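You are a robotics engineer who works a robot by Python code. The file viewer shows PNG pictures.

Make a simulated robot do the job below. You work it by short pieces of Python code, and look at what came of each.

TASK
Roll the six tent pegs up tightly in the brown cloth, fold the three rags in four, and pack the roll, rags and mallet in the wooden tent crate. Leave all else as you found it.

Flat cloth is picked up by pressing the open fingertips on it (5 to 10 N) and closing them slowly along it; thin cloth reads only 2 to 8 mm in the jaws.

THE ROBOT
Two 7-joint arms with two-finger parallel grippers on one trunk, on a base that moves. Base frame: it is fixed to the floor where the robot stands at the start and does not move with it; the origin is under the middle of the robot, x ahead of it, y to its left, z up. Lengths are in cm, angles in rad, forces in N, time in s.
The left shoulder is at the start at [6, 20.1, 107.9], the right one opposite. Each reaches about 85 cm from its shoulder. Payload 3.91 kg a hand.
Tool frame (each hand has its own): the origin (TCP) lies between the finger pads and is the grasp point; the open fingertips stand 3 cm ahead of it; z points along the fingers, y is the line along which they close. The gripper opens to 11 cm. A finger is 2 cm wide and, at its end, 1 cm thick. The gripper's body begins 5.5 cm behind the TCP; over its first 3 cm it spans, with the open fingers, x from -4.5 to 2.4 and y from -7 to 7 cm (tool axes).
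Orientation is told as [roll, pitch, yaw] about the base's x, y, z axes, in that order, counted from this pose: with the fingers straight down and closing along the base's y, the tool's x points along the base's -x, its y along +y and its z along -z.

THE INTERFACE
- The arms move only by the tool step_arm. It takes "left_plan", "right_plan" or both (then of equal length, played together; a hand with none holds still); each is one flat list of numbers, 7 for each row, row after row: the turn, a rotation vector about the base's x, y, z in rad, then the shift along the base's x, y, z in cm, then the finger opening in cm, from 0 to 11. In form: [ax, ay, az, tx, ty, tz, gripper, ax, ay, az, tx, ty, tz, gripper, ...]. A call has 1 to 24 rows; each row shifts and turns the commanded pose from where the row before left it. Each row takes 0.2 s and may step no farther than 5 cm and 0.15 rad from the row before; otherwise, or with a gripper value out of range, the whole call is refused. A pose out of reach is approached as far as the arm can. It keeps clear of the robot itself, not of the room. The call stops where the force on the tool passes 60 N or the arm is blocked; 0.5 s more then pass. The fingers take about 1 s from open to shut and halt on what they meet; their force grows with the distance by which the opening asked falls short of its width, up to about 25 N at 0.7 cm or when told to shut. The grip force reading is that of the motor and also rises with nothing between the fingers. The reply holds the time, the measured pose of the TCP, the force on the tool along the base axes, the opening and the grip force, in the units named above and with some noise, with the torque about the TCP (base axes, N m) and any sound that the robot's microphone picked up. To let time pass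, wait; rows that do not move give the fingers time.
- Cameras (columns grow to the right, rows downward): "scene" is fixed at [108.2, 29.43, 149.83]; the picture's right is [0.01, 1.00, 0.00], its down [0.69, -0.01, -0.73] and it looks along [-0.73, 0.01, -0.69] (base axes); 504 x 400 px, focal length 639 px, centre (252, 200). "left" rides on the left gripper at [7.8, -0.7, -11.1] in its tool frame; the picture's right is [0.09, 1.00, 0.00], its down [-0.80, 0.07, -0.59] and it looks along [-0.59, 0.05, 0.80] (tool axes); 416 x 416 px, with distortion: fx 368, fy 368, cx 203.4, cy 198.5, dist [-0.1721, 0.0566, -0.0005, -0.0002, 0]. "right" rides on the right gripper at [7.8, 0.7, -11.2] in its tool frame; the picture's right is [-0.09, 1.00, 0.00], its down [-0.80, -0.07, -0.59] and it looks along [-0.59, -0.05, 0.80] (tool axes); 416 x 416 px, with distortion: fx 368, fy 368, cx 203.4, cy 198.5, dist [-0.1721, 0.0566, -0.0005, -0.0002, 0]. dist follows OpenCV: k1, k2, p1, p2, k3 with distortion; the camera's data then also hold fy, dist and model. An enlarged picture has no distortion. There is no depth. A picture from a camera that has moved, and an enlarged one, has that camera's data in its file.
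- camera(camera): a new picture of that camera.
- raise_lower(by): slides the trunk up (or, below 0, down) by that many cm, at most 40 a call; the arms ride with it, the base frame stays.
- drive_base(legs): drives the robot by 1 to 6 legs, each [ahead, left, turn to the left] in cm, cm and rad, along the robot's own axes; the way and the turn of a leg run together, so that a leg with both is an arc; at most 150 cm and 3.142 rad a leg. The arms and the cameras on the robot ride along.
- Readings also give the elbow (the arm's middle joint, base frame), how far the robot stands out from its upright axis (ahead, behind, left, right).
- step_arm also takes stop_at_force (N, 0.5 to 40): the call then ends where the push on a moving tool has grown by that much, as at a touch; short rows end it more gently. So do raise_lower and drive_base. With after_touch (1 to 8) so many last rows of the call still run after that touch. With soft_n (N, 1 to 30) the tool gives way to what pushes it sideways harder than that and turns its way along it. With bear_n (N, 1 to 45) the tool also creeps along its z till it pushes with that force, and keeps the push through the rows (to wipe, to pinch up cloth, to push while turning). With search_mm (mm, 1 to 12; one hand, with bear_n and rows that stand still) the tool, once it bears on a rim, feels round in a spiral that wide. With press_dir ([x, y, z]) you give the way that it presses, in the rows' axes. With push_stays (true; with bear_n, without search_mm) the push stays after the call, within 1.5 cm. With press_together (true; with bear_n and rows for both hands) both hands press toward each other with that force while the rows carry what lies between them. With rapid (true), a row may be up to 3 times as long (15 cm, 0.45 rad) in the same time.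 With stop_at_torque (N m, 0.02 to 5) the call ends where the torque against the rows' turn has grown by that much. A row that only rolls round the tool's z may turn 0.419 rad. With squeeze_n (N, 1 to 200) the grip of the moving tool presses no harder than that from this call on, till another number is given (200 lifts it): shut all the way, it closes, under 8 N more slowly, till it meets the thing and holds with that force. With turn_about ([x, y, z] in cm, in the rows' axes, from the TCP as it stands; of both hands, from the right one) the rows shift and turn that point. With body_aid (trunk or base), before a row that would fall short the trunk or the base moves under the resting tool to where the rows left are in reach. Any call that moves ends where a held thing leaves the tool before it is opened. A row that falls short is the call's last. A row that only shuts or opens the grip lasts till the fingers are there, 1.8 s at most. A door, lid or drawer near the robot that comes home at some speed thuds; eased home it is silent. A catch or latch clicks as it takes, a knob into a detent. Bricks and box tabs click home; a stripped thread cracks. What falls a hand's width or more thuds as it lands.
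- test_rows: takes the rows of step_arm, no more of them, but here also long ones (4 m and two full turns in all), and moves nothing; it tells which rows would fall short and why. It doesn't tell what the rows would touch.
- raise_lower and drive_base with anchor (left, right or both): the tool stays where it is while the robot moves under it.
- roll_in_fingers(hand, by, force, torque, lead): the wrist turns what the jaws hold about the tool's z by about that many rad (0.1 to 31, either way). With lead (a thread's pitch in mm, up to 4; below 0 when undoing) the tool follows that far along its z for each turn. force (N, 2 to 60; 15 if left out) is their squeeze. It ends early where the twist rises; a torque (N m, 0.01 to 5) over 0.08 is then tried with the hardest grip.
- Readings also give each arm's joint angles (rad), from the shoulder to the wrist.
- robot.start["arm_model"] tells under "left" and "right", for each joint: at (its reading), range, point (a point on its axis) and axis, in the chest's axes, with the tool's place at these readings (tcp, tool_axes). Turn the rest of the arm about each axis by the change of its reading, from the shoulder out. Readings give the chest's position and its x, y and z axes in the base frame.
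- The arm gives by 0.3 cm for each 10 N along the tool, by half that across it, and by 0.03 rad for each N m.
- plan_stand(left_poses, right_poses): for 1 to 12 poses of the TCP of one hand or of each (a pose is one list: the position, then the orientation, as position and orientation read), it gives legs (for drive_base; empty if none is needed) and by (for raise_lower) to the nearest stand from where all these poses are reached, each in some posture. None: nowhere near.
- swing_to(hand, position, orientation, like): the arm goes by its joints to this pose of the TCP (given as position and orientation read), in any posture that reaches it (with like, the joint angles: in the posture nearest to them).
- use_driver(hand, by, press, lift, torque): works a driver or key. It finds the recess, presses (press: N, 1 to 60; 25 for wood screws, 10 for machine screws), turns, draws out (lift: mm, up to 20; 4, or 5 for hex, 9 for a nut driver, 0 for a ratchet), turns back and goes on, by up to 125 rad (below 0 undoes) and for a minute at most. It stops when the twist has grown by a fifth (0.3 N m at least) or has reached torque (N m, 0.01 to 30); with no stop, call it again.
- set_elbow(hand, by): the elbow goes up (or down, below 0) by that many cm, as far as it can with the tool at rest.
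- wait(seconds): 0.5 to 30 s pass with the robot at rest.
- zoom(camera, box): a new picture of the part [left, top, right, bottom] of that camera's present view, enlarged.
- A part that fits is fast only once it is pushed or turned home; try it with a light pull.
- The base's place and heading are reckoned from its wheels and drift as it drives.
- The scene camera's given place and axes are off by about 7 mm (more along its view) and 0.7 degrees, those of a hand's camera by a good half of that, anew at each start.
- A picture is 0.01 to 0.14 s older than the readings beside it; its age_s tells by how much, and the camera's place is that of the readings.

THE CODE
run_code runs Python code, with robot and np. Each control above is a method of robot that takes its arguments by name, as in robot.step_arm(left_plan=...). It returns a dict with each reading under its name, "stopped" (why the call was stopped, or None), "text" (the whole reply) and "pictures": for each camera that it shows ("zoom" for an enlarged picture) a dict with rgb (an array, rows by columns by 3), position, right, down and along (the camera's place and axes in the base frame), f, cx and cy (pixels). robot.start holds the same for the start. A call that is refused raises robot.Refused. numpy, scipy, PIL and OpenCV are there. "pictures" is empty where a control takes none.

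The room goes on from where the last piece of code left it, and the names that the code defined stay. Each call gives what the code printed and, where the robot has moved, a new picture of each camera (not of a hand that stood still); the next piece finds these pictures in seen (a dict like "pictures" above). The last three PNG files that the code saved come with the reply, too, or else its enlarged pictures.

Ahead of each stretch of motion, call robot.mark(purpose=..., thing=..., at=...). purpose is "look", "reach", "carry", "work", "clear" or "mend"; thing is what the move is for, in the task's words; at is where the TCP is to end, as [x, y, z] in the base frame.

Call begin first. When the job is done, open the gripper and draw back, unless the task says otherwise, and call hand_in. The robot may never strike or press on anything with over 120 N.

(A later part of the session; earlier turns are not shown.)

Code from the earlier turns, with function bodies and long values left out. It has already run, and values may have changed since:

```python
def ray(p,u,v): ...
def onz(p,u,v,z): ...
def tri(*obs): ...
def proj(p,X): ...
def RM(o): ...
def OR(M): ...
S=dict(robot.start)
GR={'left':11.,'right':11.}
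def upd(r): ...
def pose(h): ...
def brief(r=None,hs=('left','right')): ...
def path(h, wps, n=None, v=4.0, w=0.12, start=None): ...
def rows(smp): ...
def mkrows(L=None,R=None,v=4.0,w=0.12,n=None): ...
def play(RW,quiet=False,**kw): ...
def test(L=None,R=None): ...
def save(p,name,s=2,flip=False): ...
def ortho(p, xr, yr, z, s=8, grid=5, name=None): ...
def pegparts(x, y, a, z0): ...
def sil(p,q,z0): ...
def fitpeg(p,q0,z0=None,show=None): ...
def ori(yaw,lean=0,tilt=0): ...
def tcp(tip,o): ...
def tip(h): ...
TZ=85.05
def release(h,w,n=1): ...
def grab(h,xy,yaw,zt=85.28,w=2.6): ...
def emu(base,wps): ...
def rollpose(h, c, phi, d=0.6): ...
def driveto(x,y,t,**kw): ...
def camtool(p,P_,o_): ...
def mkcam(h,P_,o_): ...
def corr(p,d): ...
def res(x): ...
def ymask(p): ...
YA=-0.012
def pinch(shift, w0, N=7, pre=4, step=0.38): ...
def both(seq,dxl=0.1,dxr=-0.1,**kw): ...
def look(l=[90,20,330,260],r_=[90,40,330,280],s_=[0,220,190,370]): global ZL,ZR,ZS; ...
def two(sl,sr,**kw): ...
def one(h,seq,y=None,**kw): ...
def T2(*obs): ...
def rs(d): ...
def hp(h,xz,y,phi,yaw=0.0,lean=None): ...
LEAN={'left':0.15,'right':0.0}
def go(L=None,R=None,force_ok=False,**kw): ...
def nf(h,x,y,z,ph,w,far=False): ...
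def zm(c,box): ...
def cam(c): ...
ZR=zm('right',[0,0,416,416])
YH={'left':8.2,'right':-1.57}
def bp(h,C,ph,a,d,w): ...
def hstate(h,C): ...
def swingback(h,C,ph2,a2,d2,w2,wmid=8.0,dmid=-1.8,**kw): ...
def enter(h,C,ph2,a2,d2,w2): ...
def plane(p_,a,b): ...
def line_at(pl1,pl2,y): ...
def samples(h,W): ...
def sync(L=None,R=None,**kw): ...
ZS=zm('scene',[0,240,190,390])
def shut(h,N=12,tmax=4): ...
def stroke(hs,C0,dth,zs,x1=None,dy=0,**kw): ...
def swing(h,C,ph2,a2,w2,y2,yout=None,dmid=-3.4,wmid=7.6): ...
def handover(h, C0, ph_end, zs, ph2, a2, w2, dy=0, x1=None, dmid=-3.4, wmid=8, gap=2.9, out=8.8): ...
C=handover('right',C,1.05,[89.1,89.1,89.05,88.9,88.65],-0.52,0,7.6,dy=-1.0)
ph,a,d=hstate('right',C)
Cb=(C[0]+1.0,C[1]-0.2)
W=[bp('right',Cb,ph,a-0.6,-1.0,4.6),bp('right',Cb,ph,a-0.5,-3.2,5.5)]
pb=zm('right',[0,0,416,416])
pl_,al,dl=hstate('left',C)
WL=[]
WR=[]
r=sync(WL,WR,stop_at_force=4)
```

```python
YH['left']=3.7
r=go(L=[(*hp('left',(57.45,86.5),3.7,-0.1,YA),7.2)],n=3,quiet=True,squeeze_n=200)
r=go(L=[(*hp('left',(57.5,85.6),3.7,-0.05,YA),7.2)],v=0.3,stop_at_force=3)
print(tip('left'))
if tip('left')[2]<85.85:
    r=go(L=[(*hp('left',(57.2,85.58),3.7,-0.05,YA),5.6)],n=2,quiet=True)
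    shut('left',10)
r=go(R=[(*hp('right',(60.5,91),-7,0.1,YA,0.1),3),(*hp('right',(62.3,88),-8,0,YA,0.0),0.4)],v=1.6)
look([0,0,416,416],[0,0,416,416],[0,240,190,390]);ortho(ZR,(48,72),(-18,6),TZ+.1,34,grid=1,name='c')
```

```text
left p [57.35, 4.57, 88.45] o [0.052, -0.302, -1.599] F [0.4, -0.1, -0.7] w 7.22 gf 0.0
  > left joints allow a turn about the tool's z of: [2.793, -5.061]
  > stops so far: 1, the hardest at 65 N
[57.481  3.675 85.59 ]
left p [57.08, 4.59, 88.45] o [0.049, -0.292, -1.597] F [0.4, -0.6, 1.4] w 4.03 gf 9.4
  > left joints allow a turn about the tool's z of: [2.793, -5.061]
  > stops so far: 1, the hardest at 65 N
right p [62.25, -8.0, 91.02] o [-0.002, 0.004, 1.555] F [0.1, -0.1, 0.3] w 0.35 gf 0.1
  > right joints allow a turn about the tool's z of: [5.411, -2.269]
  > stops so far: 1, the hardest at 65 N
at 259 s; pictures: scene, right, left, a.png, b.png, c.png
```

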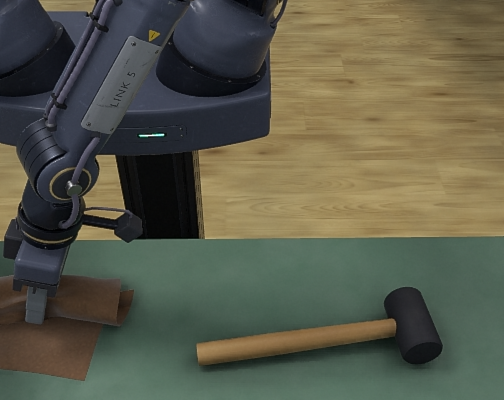

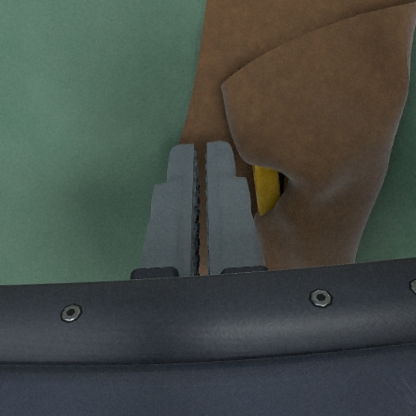

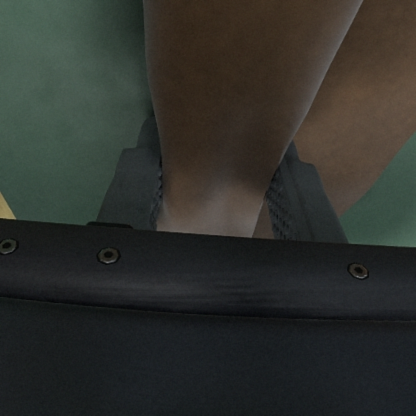

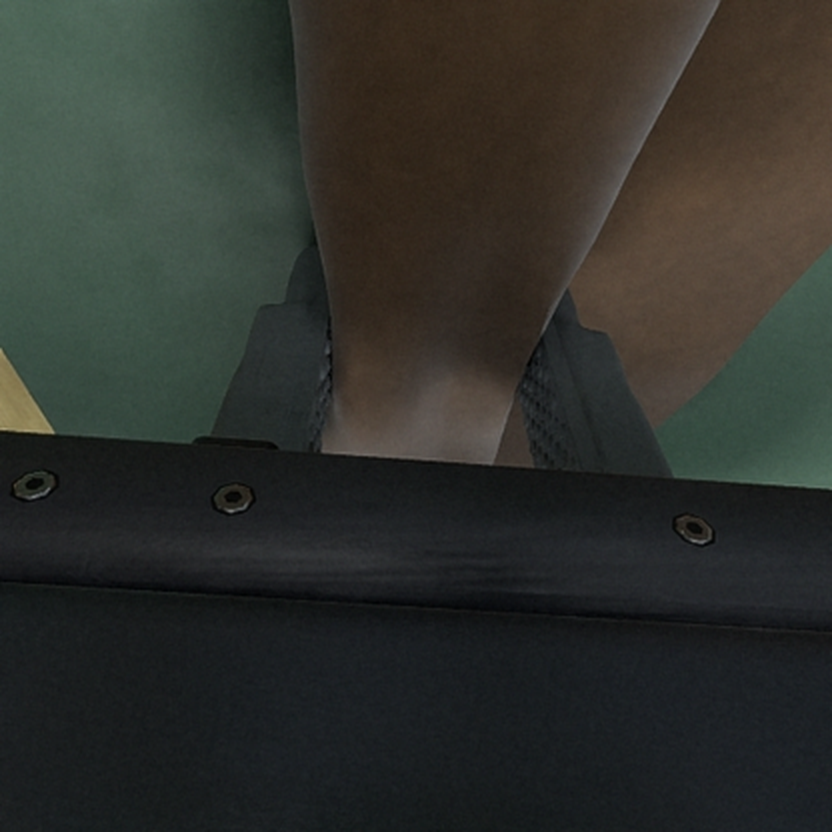

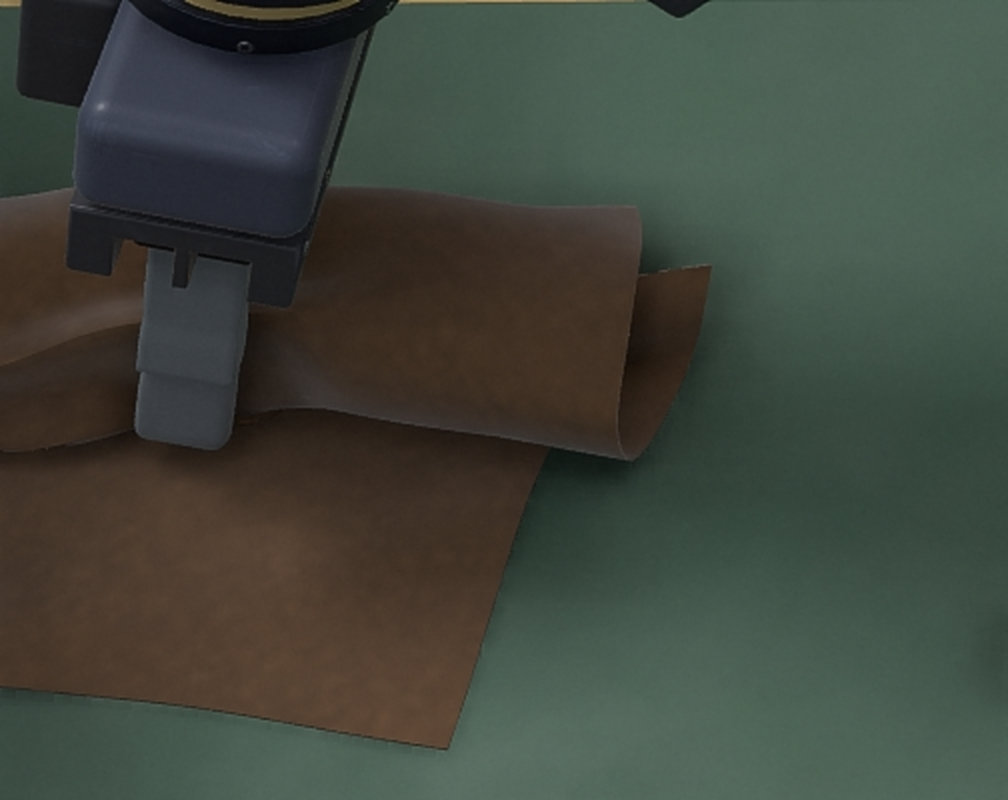

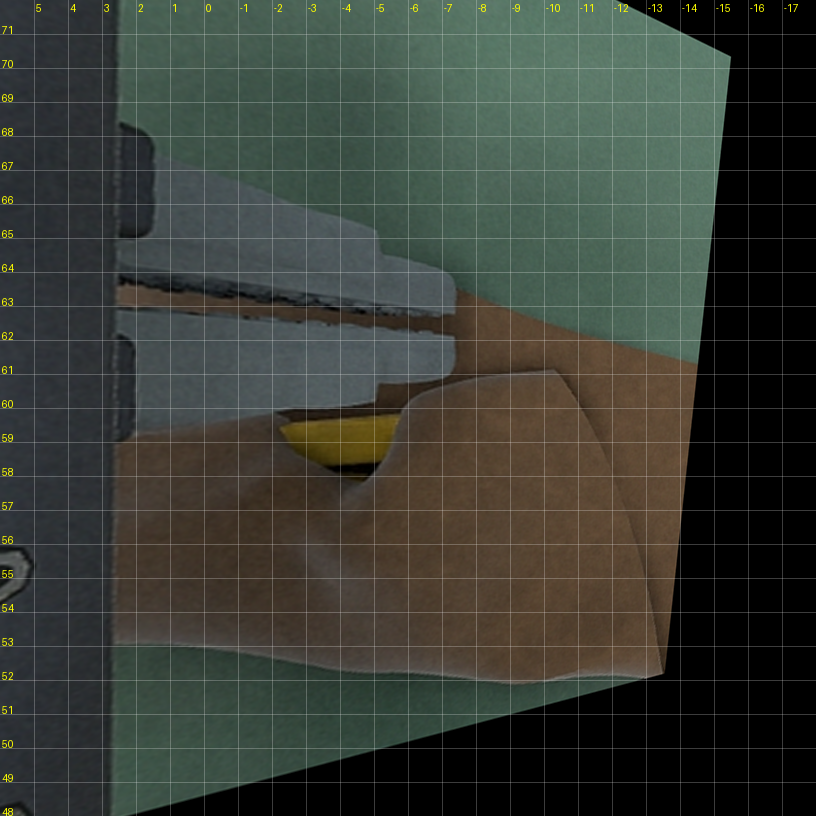

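```python
r=go(R=[(*hp('right',(62.25,85.25),-8,0,YA,0.0),0.4)],v=1.0,quiet=True)
Pl,ol=pose('left')
r=play({'right':[[0,0,0,0,0,0,0.4]]*3},bear_n=4)
r=sync(L=[(Pl+[0,0,0.5],ol,0),(Pl+[0,0,1.0],ol,0)],quiet=True)
r=play({'right':[[0,0,0,0.4,0.1,0,0.4]]*9},bear_n=4)
brief()
look([0,0,416,416],[0,0,416,416],[0,240,190,390]);ortho(ZR,(48,72),(-18,6),TZ+.1,34,grid=1,name='a')
```

```text
right p [62.23, -7.95, 88.12] o [0.0, 0.004, 1.564] F [-0.3, -0.8, 5.2] w 0.35 gf 0.0
  > right joints allow a turn about the tool's z of: [5.411, -2.269]
  > stops so far: 1, the hardest at 65 N
right p [65.79, -7.08, 88.11] o [0.002, 0.002, 1.564] F [-2.4, -0.2, 5.5] w 0.38 gf 0.2
  > right joints allow a turn about the tool's z of: [5.236, -2.269]
  > stops so far: 1, the hardest at 65 N
left p [57.08, 4.59, 89.52] o [0.051, -0.3, -1.595] F [1.2, -0.6, 1.5] w 3.74 gf 8.0
right p [65.79, -7.08, 88.11] o [0.002, 0.002, 1.564] F [-2.4, -0.2, 5.5] w 0.38 gf 0.2
at 265 s; pictures: scene, right, left, c.png, b.png, a.png
```

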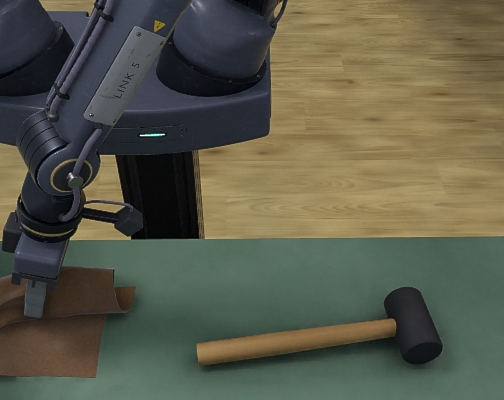

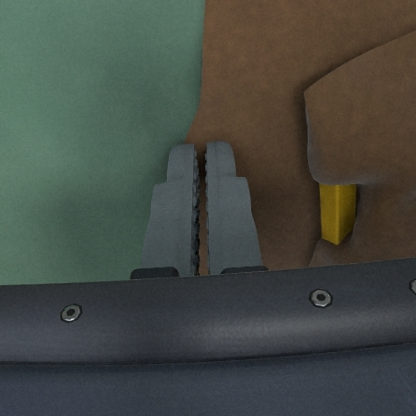

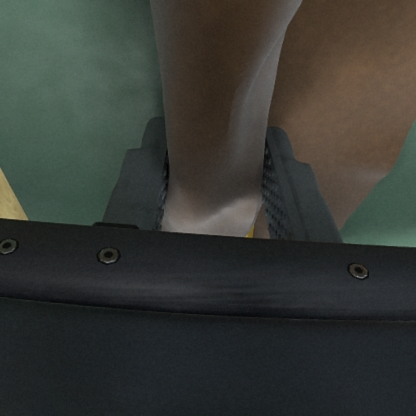

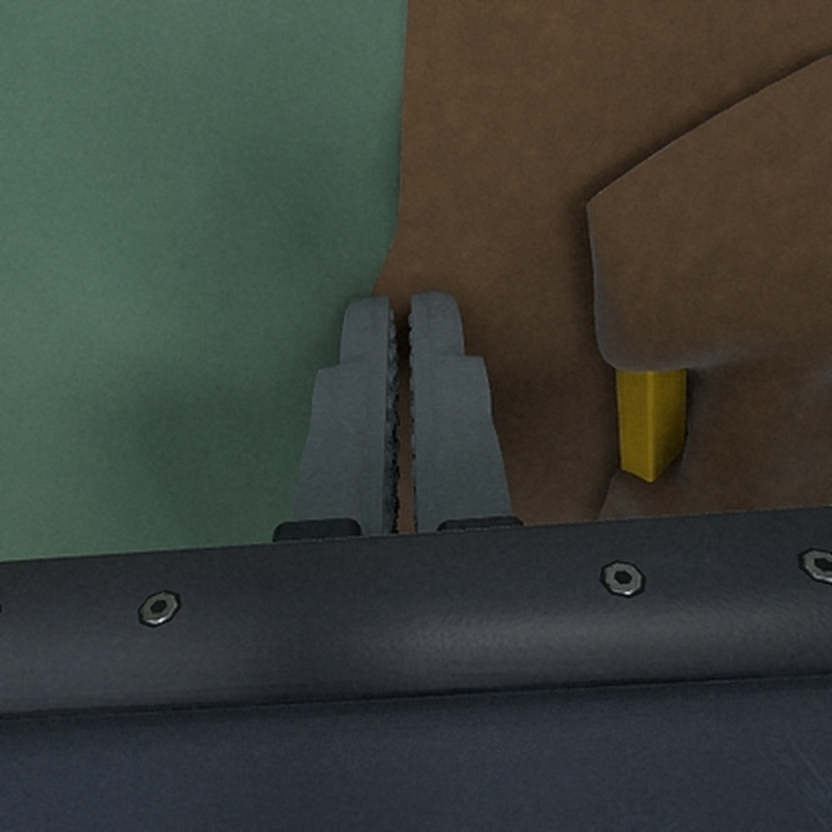

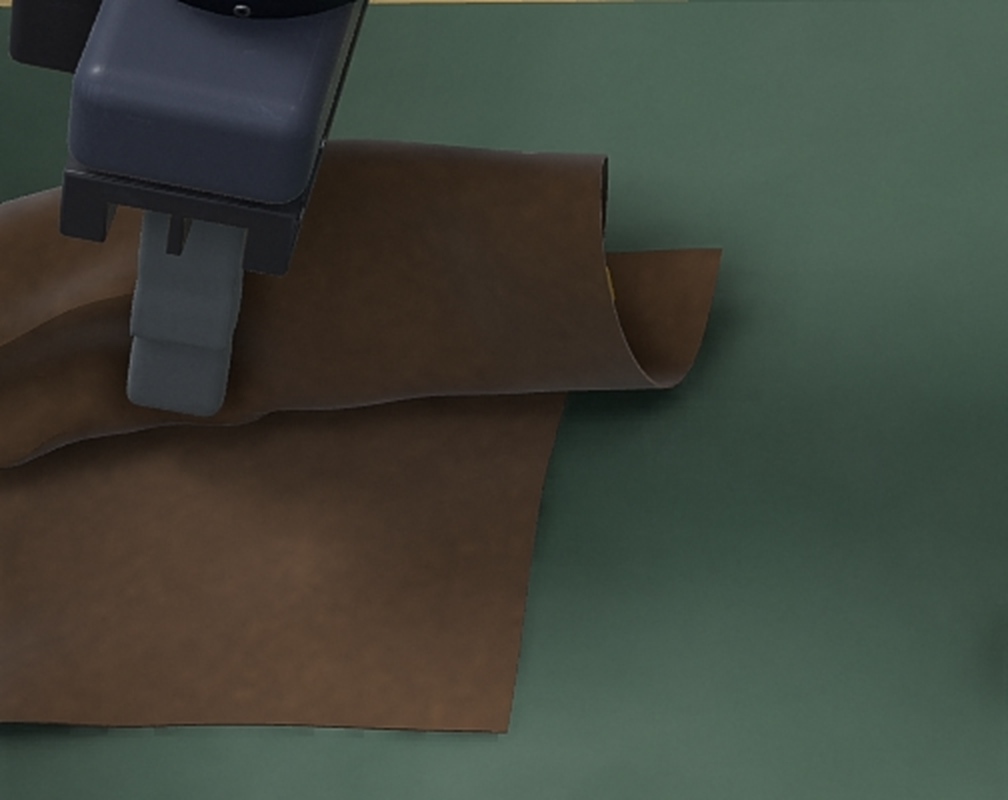

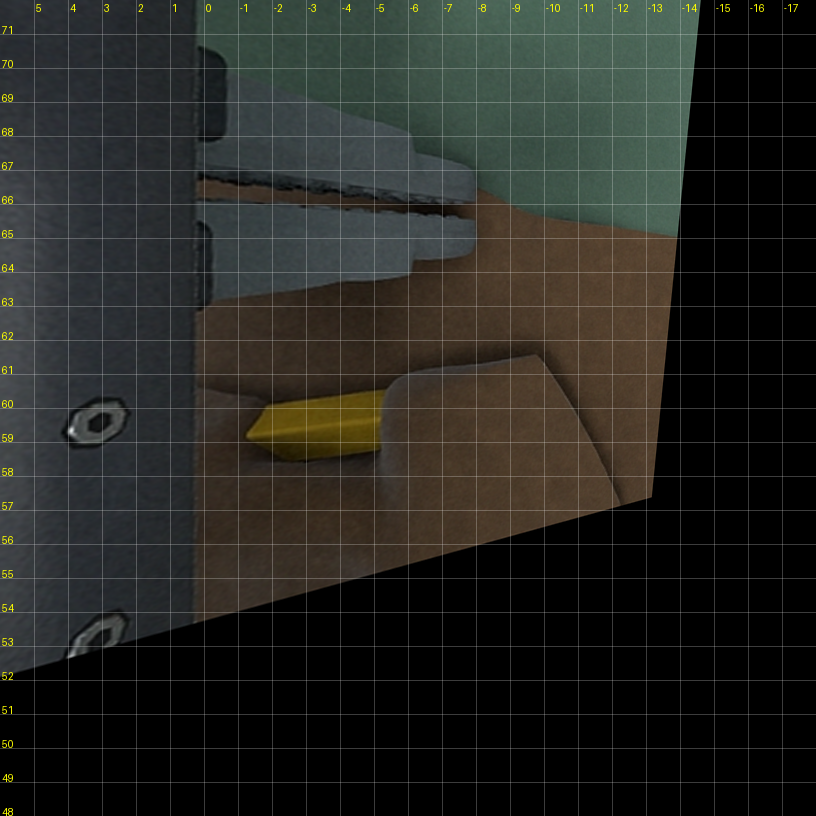

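```python
C=(57.2,87.5);p0,a0,d0=hstate('left',C);print(p0,a0,d0)
YH['left']=tip('left')[1];yl=YH['left']
Pr,orr=pose('right')
r=go(R=[(Pr+[0,0,2.5],orr,1),(*hp('right',(63,91),-6.5,0,YA,0.1),4)],v=2,quiet=True)
WL=[];WR=[];n=11
for i in range(n):
    f=(i+1)/n;Ci=(57.2,87.5+1.2*min(1,f*1.25))
    WL.append(bp('left',Ci,p0+(1.05-p0)*f,a0,d0,0))
    YH['right']=np.interp(f,[0,0.55,1],[-6.5,-6,yl-2.9])
    WR.append(bp('right',Ci,-0.52*min(1,f*1.3),np.interp(f,[0,0.6,1],[5.8,0,0]),np.interp(f,[0,.3,1],[-3.5,-4,-3.4]),min(7.4,4+f*6)))
r=sync(WL,WR);C=Ci
look([0,0,416,416],[0,0,416,416],[0,240,190,390])
```

```text
-0.0458964182140478 -0.02719541400600213 0.8419218866089634
left p [58.95, 4.65, 89.62] o [-1.067, -0.147, -1.325] F [-1.8, 0.5, -3.2] w 2.58 gf 8.5
right p [54.04, 0.35, 94.19] o [-0.52, -0.131, 1.635] F [-0.3, 0.0, 0.7] w 7.31 gf 0.1
  > left joints allow a turn about the tool's z of: [2.443, -4.189]
  > right joints allow a turn about the tool's z of: [6.283, -2.793]
  > stops so far: 1, the hardest at 65 N
at 270 s; pictures: scene, right, left, a.png, c.png, b.png
```

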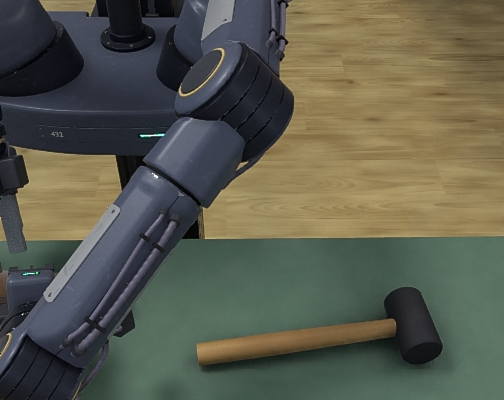

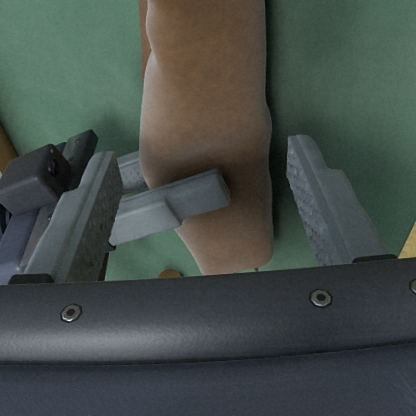

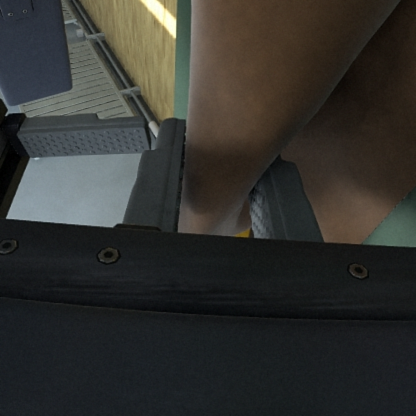

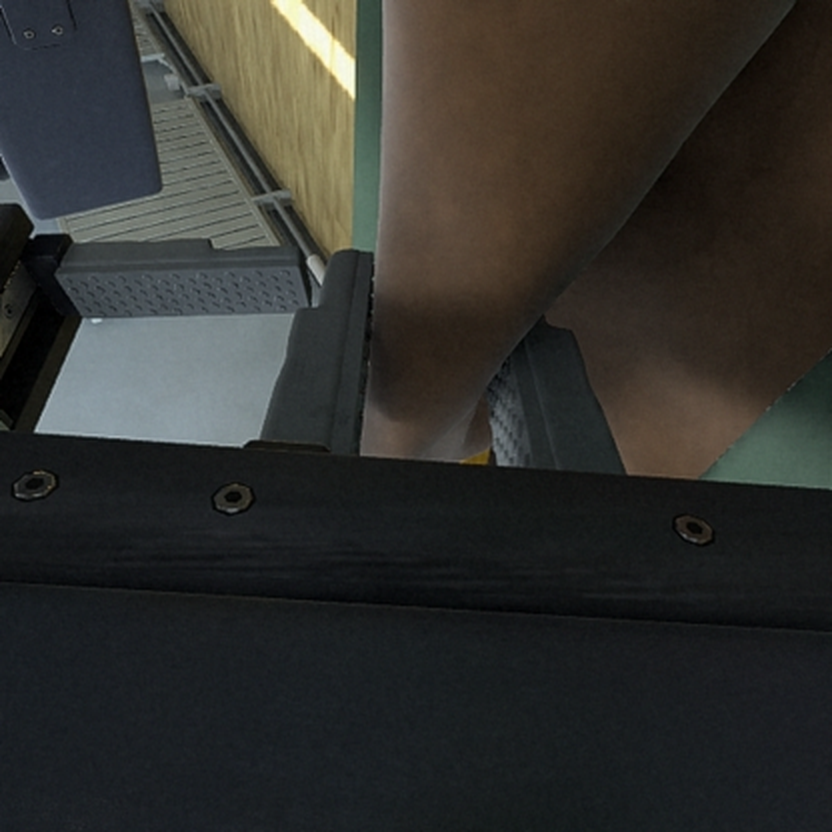

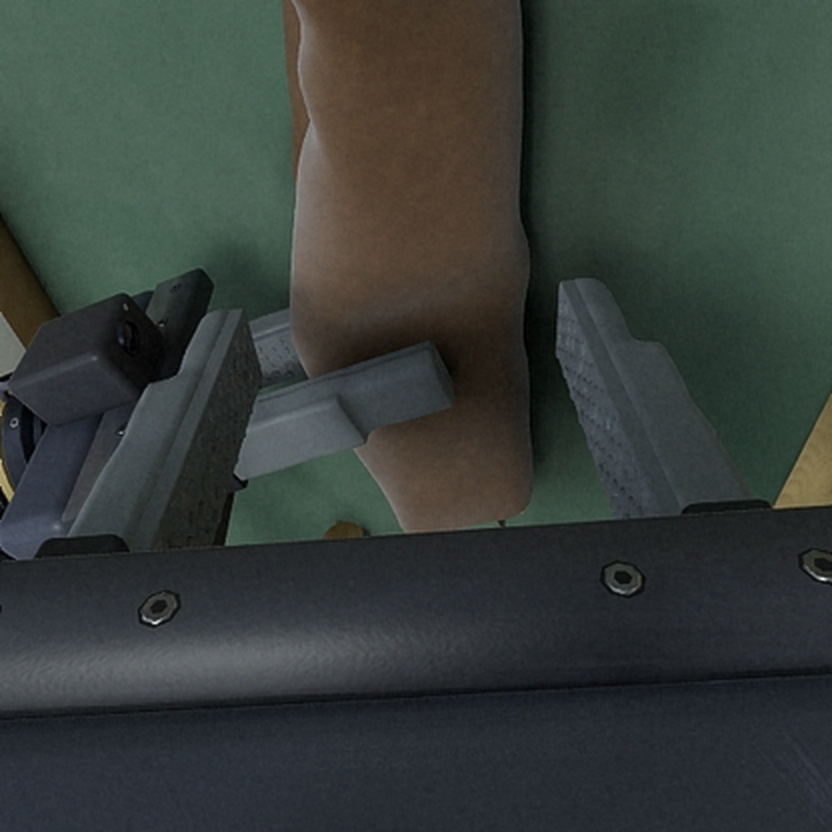

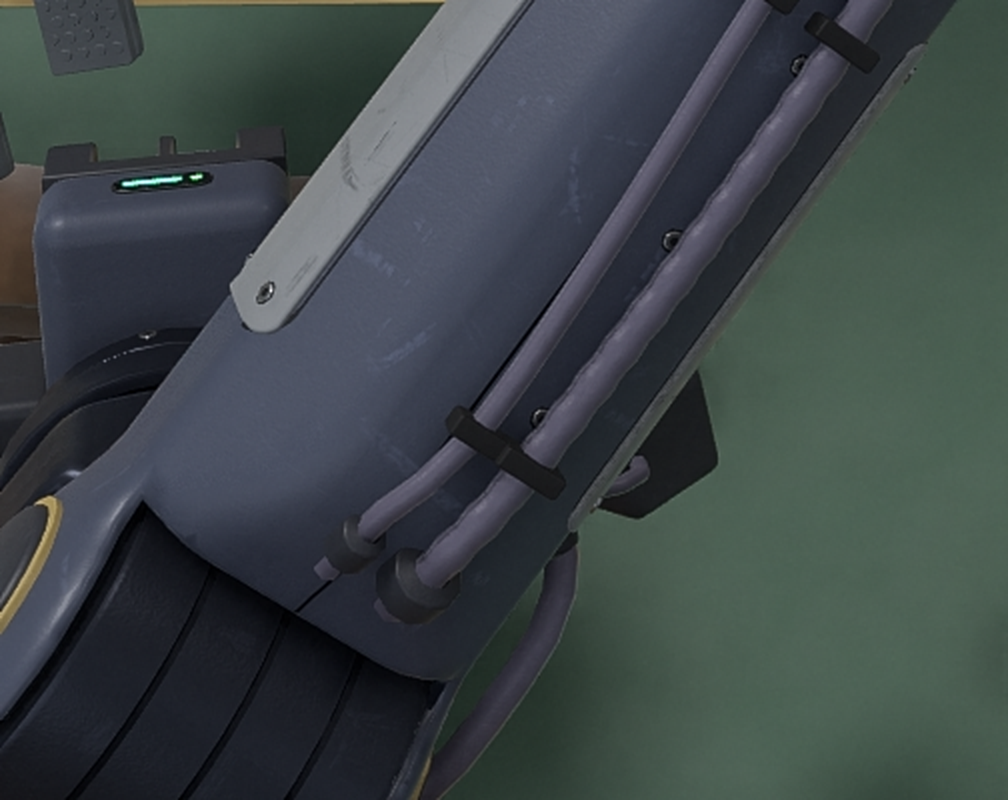

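```python
Pl,ol=pose('left');yr=YH['right']
W=[nf('right',53.3,yr,89.5,-0.4,7.6),nf('right',53.5,yr,87.6,-0.3,7.6)]
test(R=W+[nf('right',53.6,yr,85.6,-0.3,7.6)])
r=go(L=[(Pl+[0,0,-0.7],ol,0)],R=W,v=1.0,quiet=True)
r=go(R=[nf('right',53.6,yr,85.6,-0.3,7.6)],v=0.5,stop_at_force=4)
if not r['stopped']:
    r=go(R=[nf('right',54.7,yr,85.6,-0.3,5.4)],n=3,quiet=True)
    shut('right',10)
brief()
look([0,0,416,416],[0,0,416,416],[0,240,190,390])
```

```text
every row is in reach
right p [56.23, 0.39, 89.54] o [-0.307, -0.143, 1.604] F [-0.3, 0.4, 0.4] w 7.6 gf 0.1
  > right joints allow a turn about the tool's z of: [5.934, -3.316]
  > stops so far: 1, the hardest at 65 N
right p [56.48, 0.34, 89.26] o [-0.3, -0.141, 1.6] F [1.2, -1.2, 0.3] w 4.29 gf 7.5
  > right joints allow a turn about the tool's z of: [5.934, -3.316]
  > stops so far: 1, the hardest at 65 N
left p [59.0, 4.66, 89.18] o [-1.072, -0.148, -1.325] F [-2.9, 2.0, 4.7] w 2.67 gf 11.5
right p [56.48, 0.34, 89.26] o [-0.3, -0.141, 1.6] F [1.2, -1.2, 0.3] w 4.29 gf 7.5
at 275 s; pictures: scene, right, left, a.png, c.png, b.png
```

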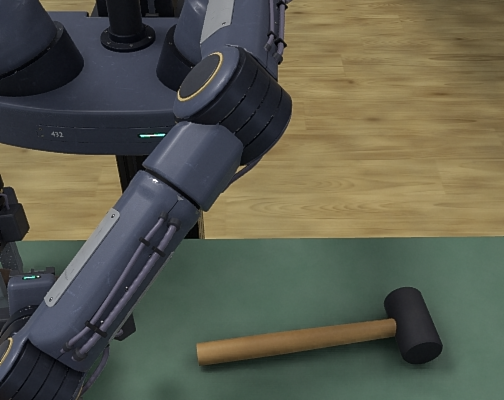

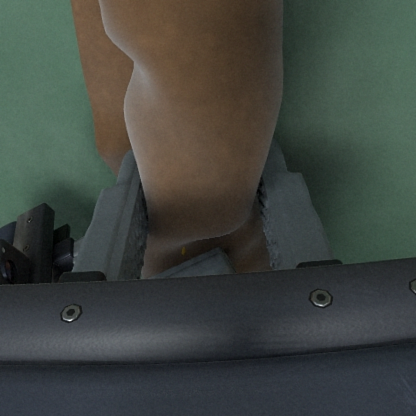

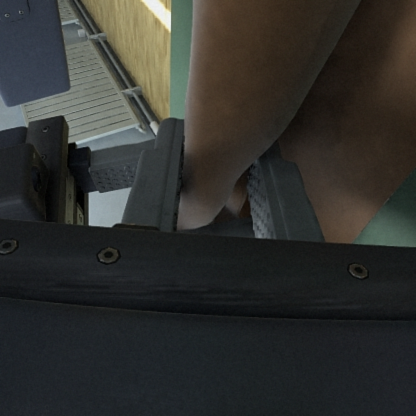

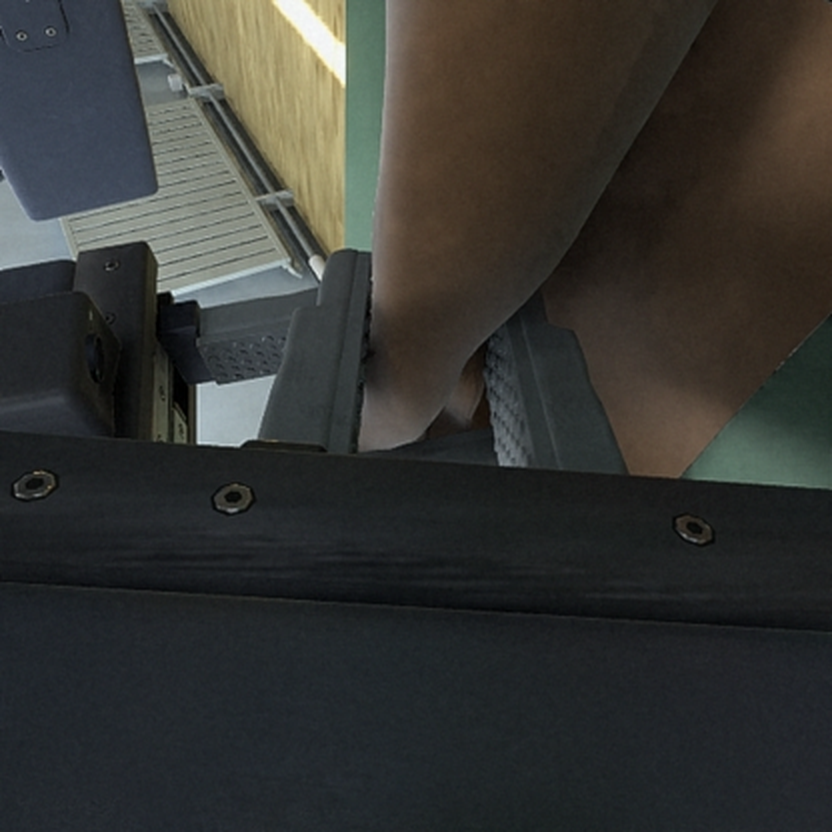

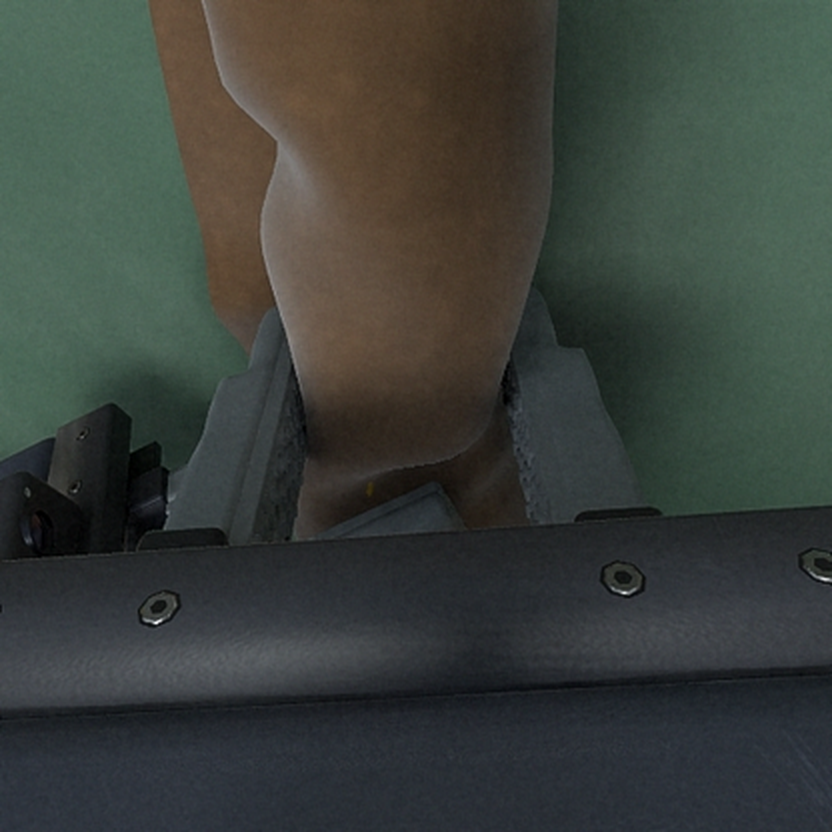

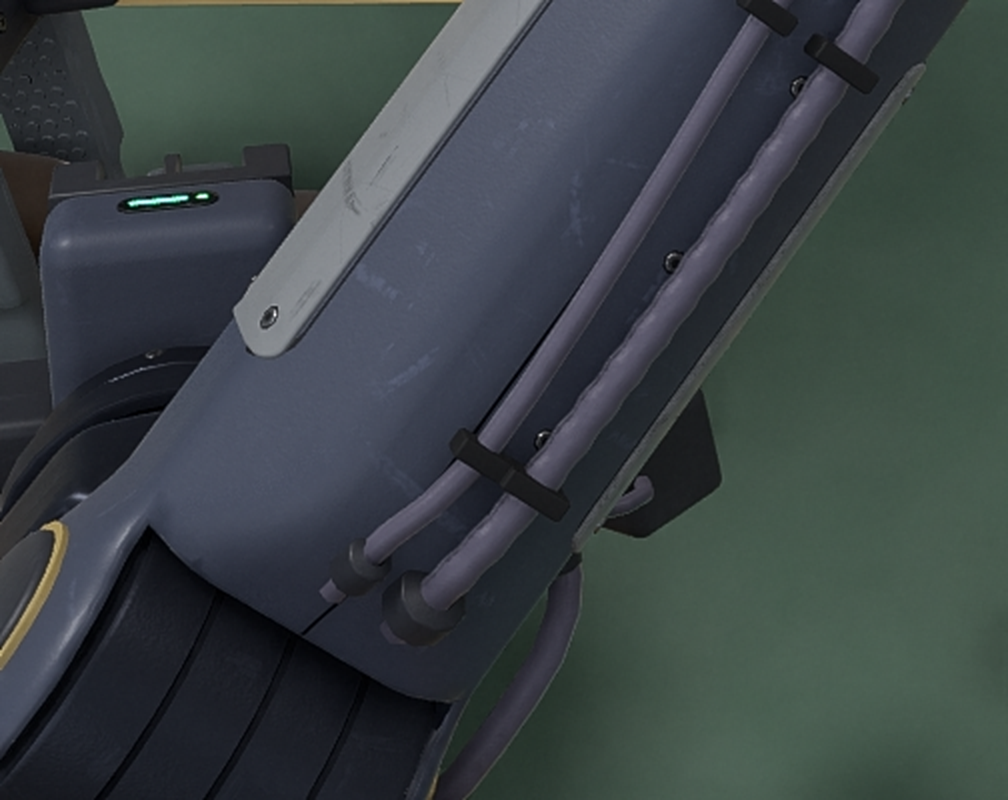

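```python
import inspect
print(YH, LEAN, YA, C, GR)
for h in ('left','right'): print(h, pose(h), tip(h))
a=cam('left'); b=cam('scene'); c=cam('right')
save(a,'a.png'); save(b,'b.png'); save(c,'c.png')
```

```text
{'left': np.float64(3.7011502379160093), 'right': np.float64(0.8011502379160094)} {'left': 0.3, 'right': 0.15} -0.012 (57.2, 88.7) {'left': 0.0, 'right': 0}
left (array([59.  ,  4.66, 89.18]), array([-1.072, -0.148, -1.325])) [56.496  3.814 87.761]
right (array([56.48,  0.34, 89.26]), array([-0.3  , -0.141,  1.6  ])) [57.354  0.768 86.422]
at 275 s; pictures: a.png.png, b.png.png, c.png.png
```

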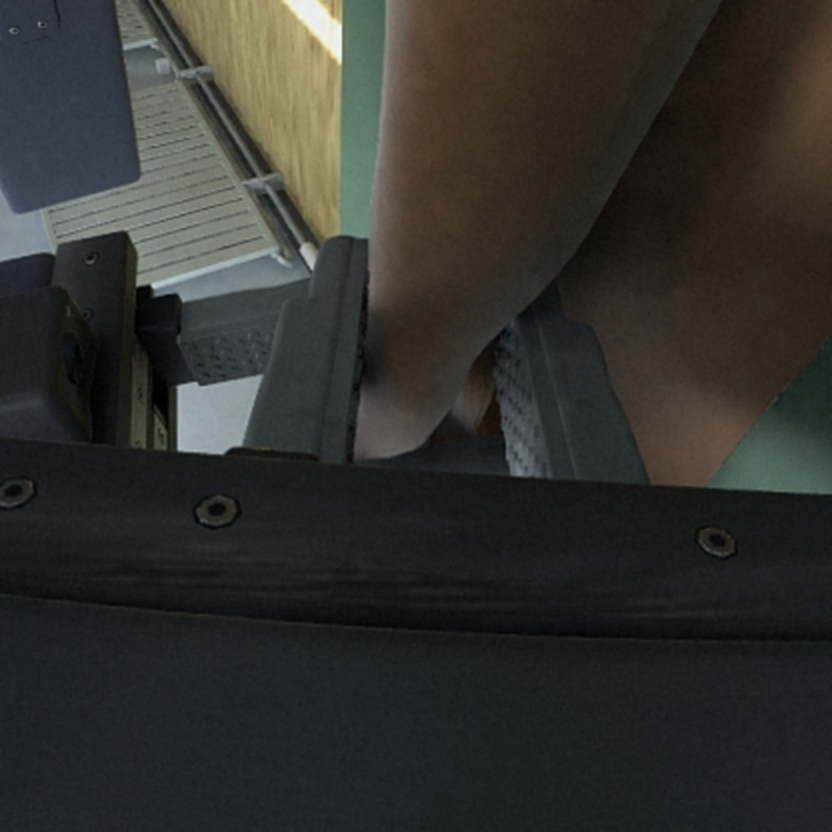

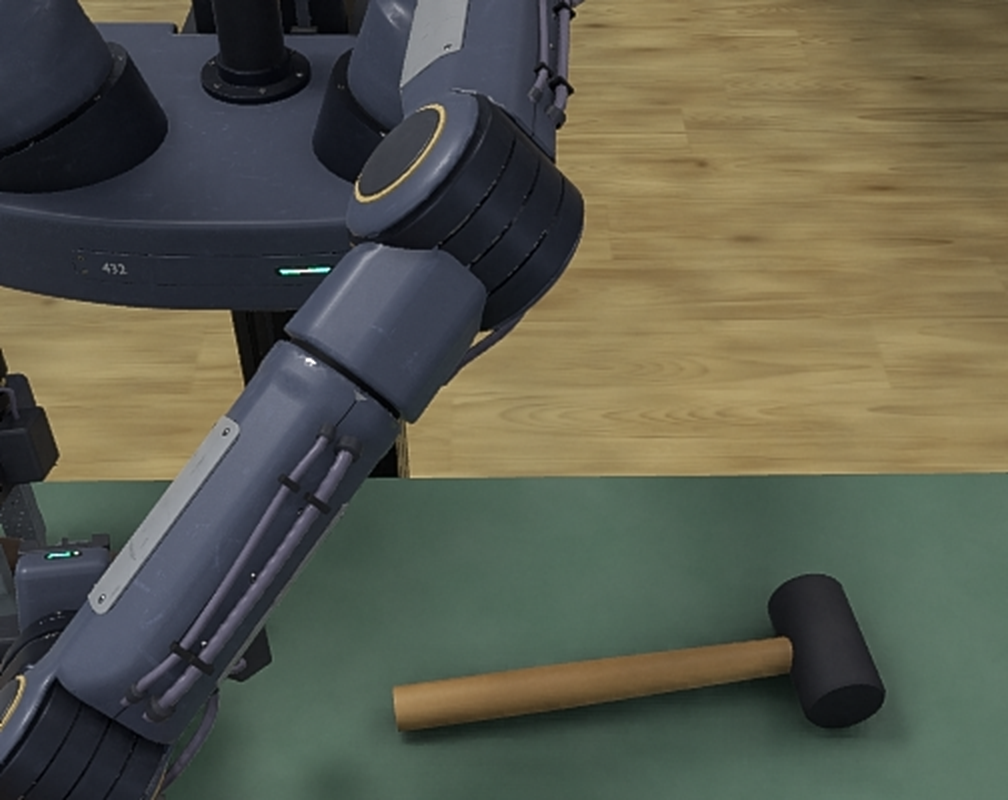

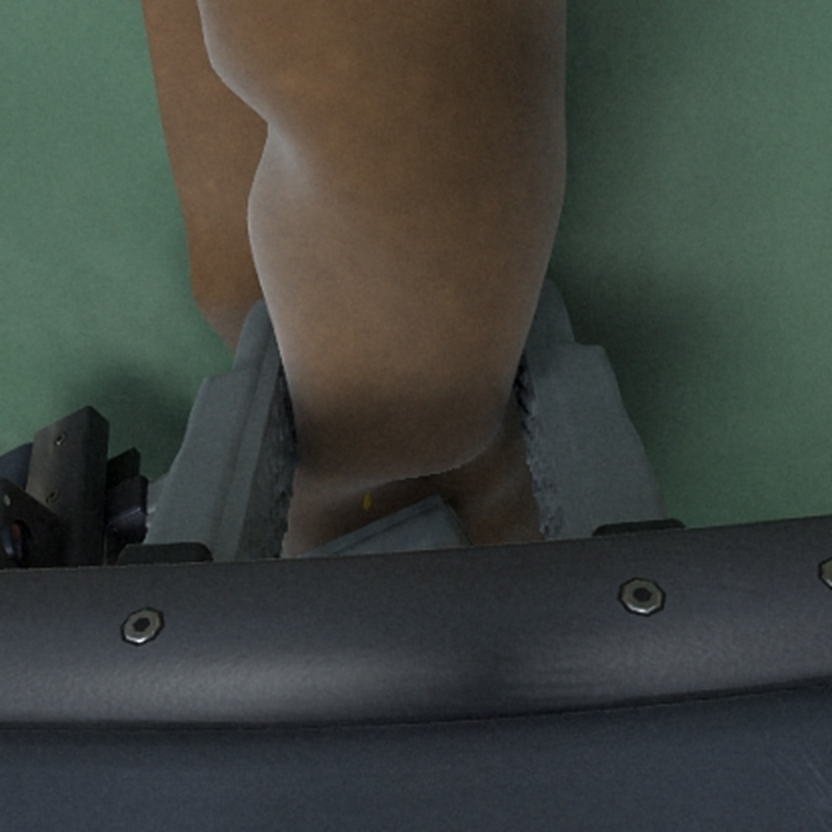

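```python
C=(57.0,87.6)
print(hstate('right',C),hstate('left',C),S['left_contact_force'],S['right_contact_force'])
robot.mark(purpose='work',thing='brown cloth roll',at=[59.0,0.4,89.5])
g='left'
ph,a,d=hstate(g,C);w=S['left_gripper_width'];y0=tip(g)[1];YH[g]=y0
go(L=[bp(g,C,ph,a-0.4,d,w+1.3)],n=2,quiet=True,squeeze_n=200)
W=[bp(g,C,ph,a-0.45,-1.5,w+1.4),bp(g,C,ph,a-0.4,-3.4,6)]
YH[g]=7;W.append(bp(g,C,ph-0.1,0,-3.6,6))
YH[g]=9.6;W.append(bp(g,C,ph-0.35,0,-4.2,6))
go(L=W,v=1.7)
a=cam('left');c=cam('right');b=zm('scene',[0,220,190,370])
save(a,'a');save(c,'c');save(b,'b')
```

```text
(np.float64(-0.29892523152137584), np.float64(-0.008081018362257475), np.float64(1.229721021544698)) (np.float64(1.055066771067693), np.float64(-0.3881551014952866), np.float64(0.359079239968968)) [-2.9, 2.0, 4.7] [1.2, -1.2, 0.3]
left p [61.51, 10.38, 92.98] o [-0.73, -0.22, -1.384] F [-1.8, 0.1, -0.9] w 5.97 gf 0.0
  > left joints allow a turn about the tool's z of: [2.443, -4.538]
  > stops so far: 1, the hardest at 65 N
at 279 s; pictures: scene, right, left, a.png, c.png, b.png
```

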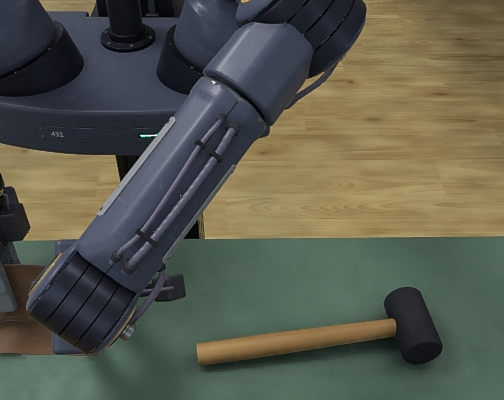

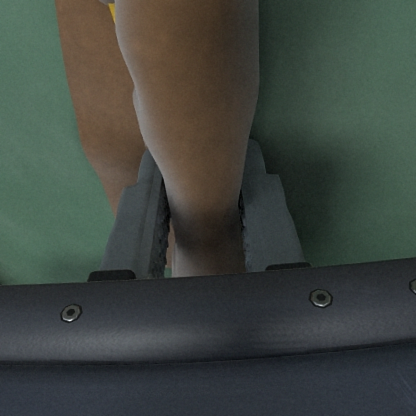

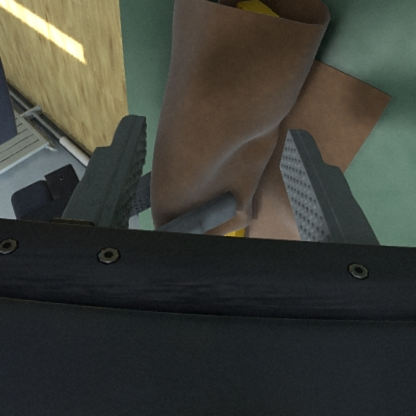

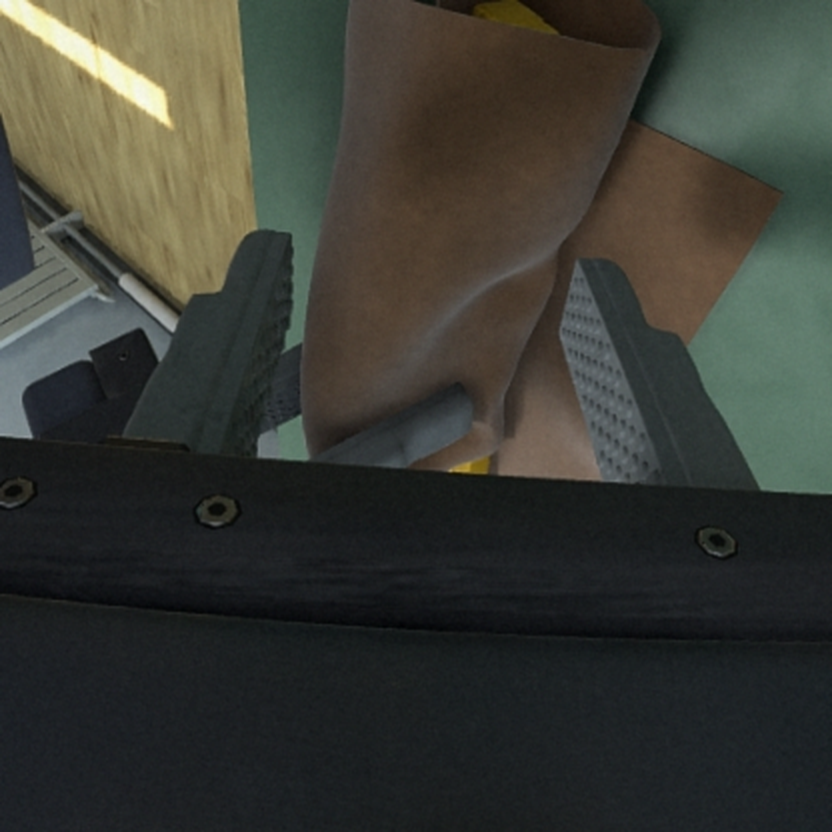

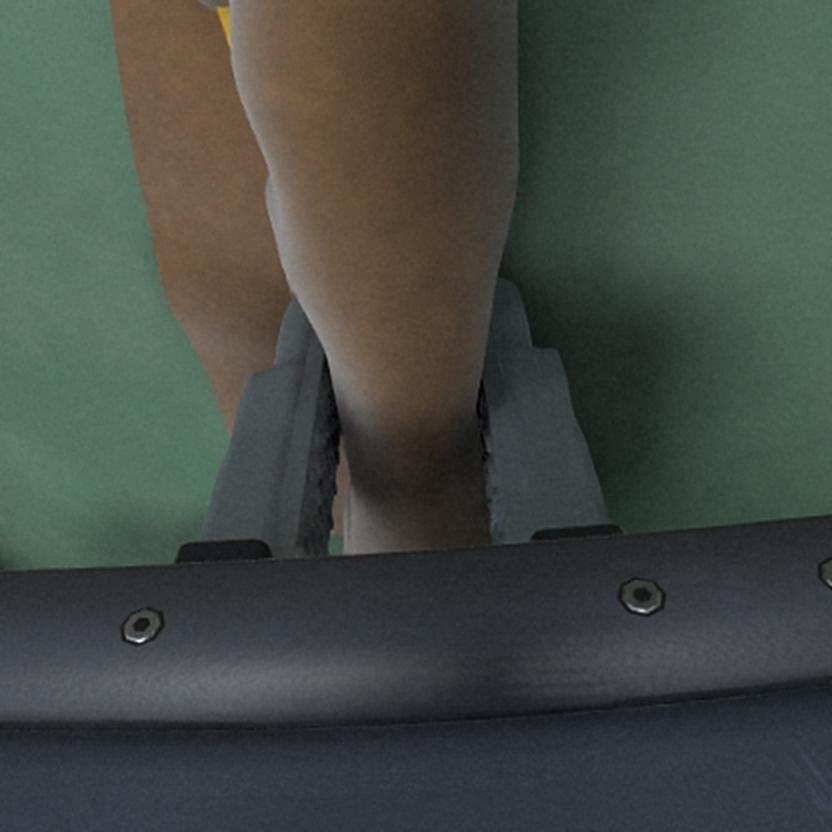

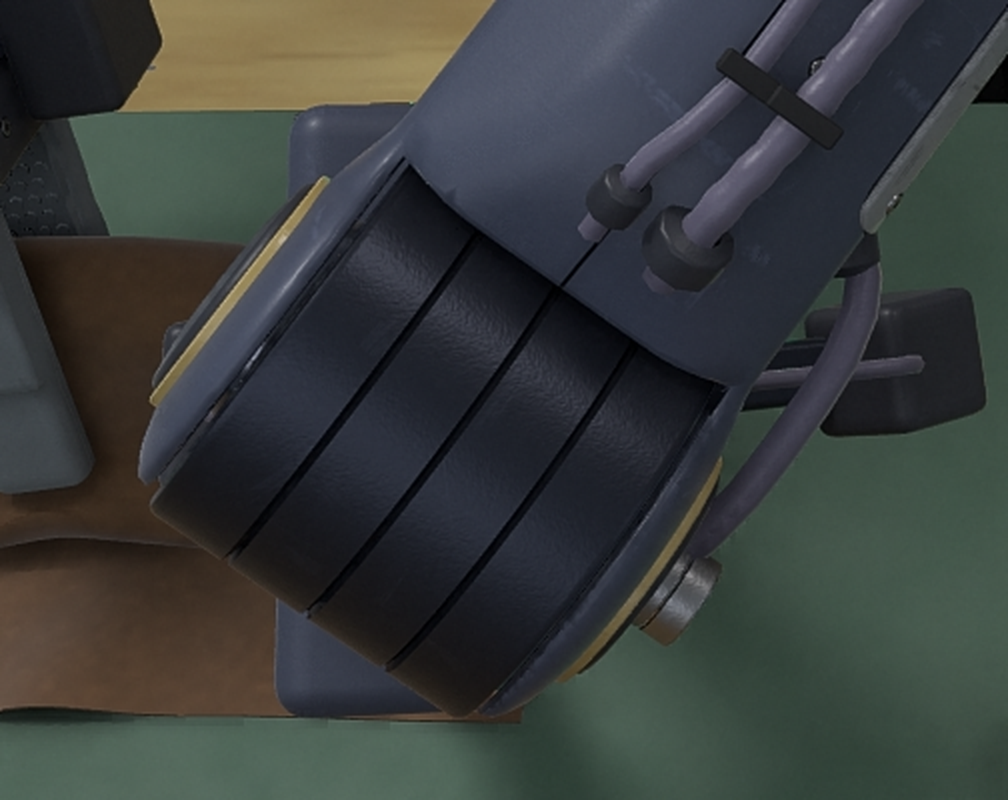

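```python
print(S['right_gripper_width'],S['right_grasp_force'],S['right_contact_force'],hstate('right',C))
for n_,uv,z in [('tail corner',(780,192),85.15),('tail edge at roll',(635,122),85.15),('tail far',(690,340),85.15),('mouth far',(660,30),87.5),('mouth near',(350,5),88),('mouth mid',(540,35),89.5),('mid far',(555,250),87.3),('mid near',(315,250),88.3),('y~3 far',(500,440),87.3),('y~3 near',(305,420),88.3)]:
    print(n_,onz(a,(uv[0]/2,uv[1]/2),z))
for n_,uv,z in [('tail',(112,0),85.15),('tail',(160,280),85.15),('tail',(228,420),85.15),('far',(232,60),87.5),('near',(518,60),87.5),('far',(290,280),87.5),('near',(497,280),87.5)]:
    print(n_,onz(c,(uv[0]/2,uv[1]/2),z))
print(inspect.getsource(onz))
```

```text
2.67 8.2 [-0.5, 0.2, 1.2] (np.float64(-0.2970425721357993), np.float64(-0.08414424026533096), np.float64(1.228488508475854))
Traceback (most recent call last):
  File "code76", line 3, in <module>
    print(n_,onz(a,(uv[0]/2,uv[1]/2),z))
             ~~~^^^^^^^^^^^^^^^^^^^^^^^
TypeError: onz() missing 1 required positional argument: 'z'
at 279 s; pictures: none, as the robot has not moved
```

```python
for n_,uv,z in [('tail corner',(780,192),85.15),('tail edge at roll',(635,122),85.15),('tail far',(690,340),85.15),('mouth far',(660,30),87.5),('mouth near',(350,5),88),('mouth mid',(540,35),89.5),('mid far',(555,250),87.3),('mid near',(315,250),88.3),('y~3 far',(500,440),87.3),('y~3 near',(305,420),88.3)]:
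    print(n_,onz(a,uv[0]/2,uv[1]/2,z))
for n_,uv,z in [('tail',(112,0),85.15),('tail',(160,280),85.15),('tail',(228,420),85.15),('far',(232,60),87.5),('near',(518,60),87.5),('far',(290,280),87.5),('near',(497,280),87.5)]:
    print(n_,onz(c,uv[0]/2,uv[1]/2,z))
```

```text
tail corner [64.436 12.142 85.15 ]
tail edge at roll [60.737 11.925 85.15 ]
tail far [64.256  7.102 85.15 ]
mouth far [61.516 15.205 87.5  ]
mouth near [54.138 13.047 88.   ]
mouth mid [60.239 15.133 89.5  ]
mid far [60.67   9.126 87.3  ]
mid near [53.095  4.698 88.3  ]
y~3 far [60.805  0.875 87.3  ]
y~3 near [52.135 -5.838 88.3  ]
tail [63.082 -5.867 85.15 ]
tail [64.533  1.303 85.15 ]
tail [64.095  6.662 85.15 ]
far [59.244 -5.353 87.5  ]
near [54.564 -5.308 87.5  ]
far [59.193 -0.872 87.5  ]
near [54.991 -1.284 87.5  ]
at 279 s; pictures: none, as the robot has not moved
```

```python
robot.mark(purpose='work',thing='brown cloth (hold the tail to tighten the roll)',at=[63.2,10.3,88.4])
go(L=[(*hp('left',(60.6,91.2),9.5,0.6,YA),2.5),(*hp('left',(62.3,88.6),9.4,0.48,YA),0),(*hp('left',(62.1,86.7),9.4,0.45,YA),0)],v=1.8)
r=go(L=[(*hp('left',(62.0,85.55),9.4,0.45,YA),0)],v=0.25,stop_at_force=3)
print(tip('left'))
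a=cam('left');save(a,'a')
```

```text
left p [63.35, 10.29, 89.3] o [-0.463, -0.272, -1.454] F [-1.0, 0.3, -0.5] w 0.0 gf 19.2
  > left joints allow a turn about the tool's z of: [2.269, -4.712]
  > stops so far: 1, the hardest at 65 N
left p [63.3, 10.3, 88.38] o [-0.464, -0.272, -1.452] F [-1.0, 0.3, -0.2] w 0.0 gf 18.8
STOPPED: stopped in row 5 (left hand): the force on the tool changed by as much as was asked; the commanded pose now lies on the row's line, as far along as the tool got
  > left joints allow a turn about the tool's z of: [2.269, -4.712]
  > stops so far: 1, the hardest at 65 N
  > stopped in row 5 (left hand): the force on the tool changed by as much as was asked; the commanded pose now lies on the row's line, as far along as the tool got
[62.052  9.425 85.796]
at 282 s; pictures: scene, left, a.png
```

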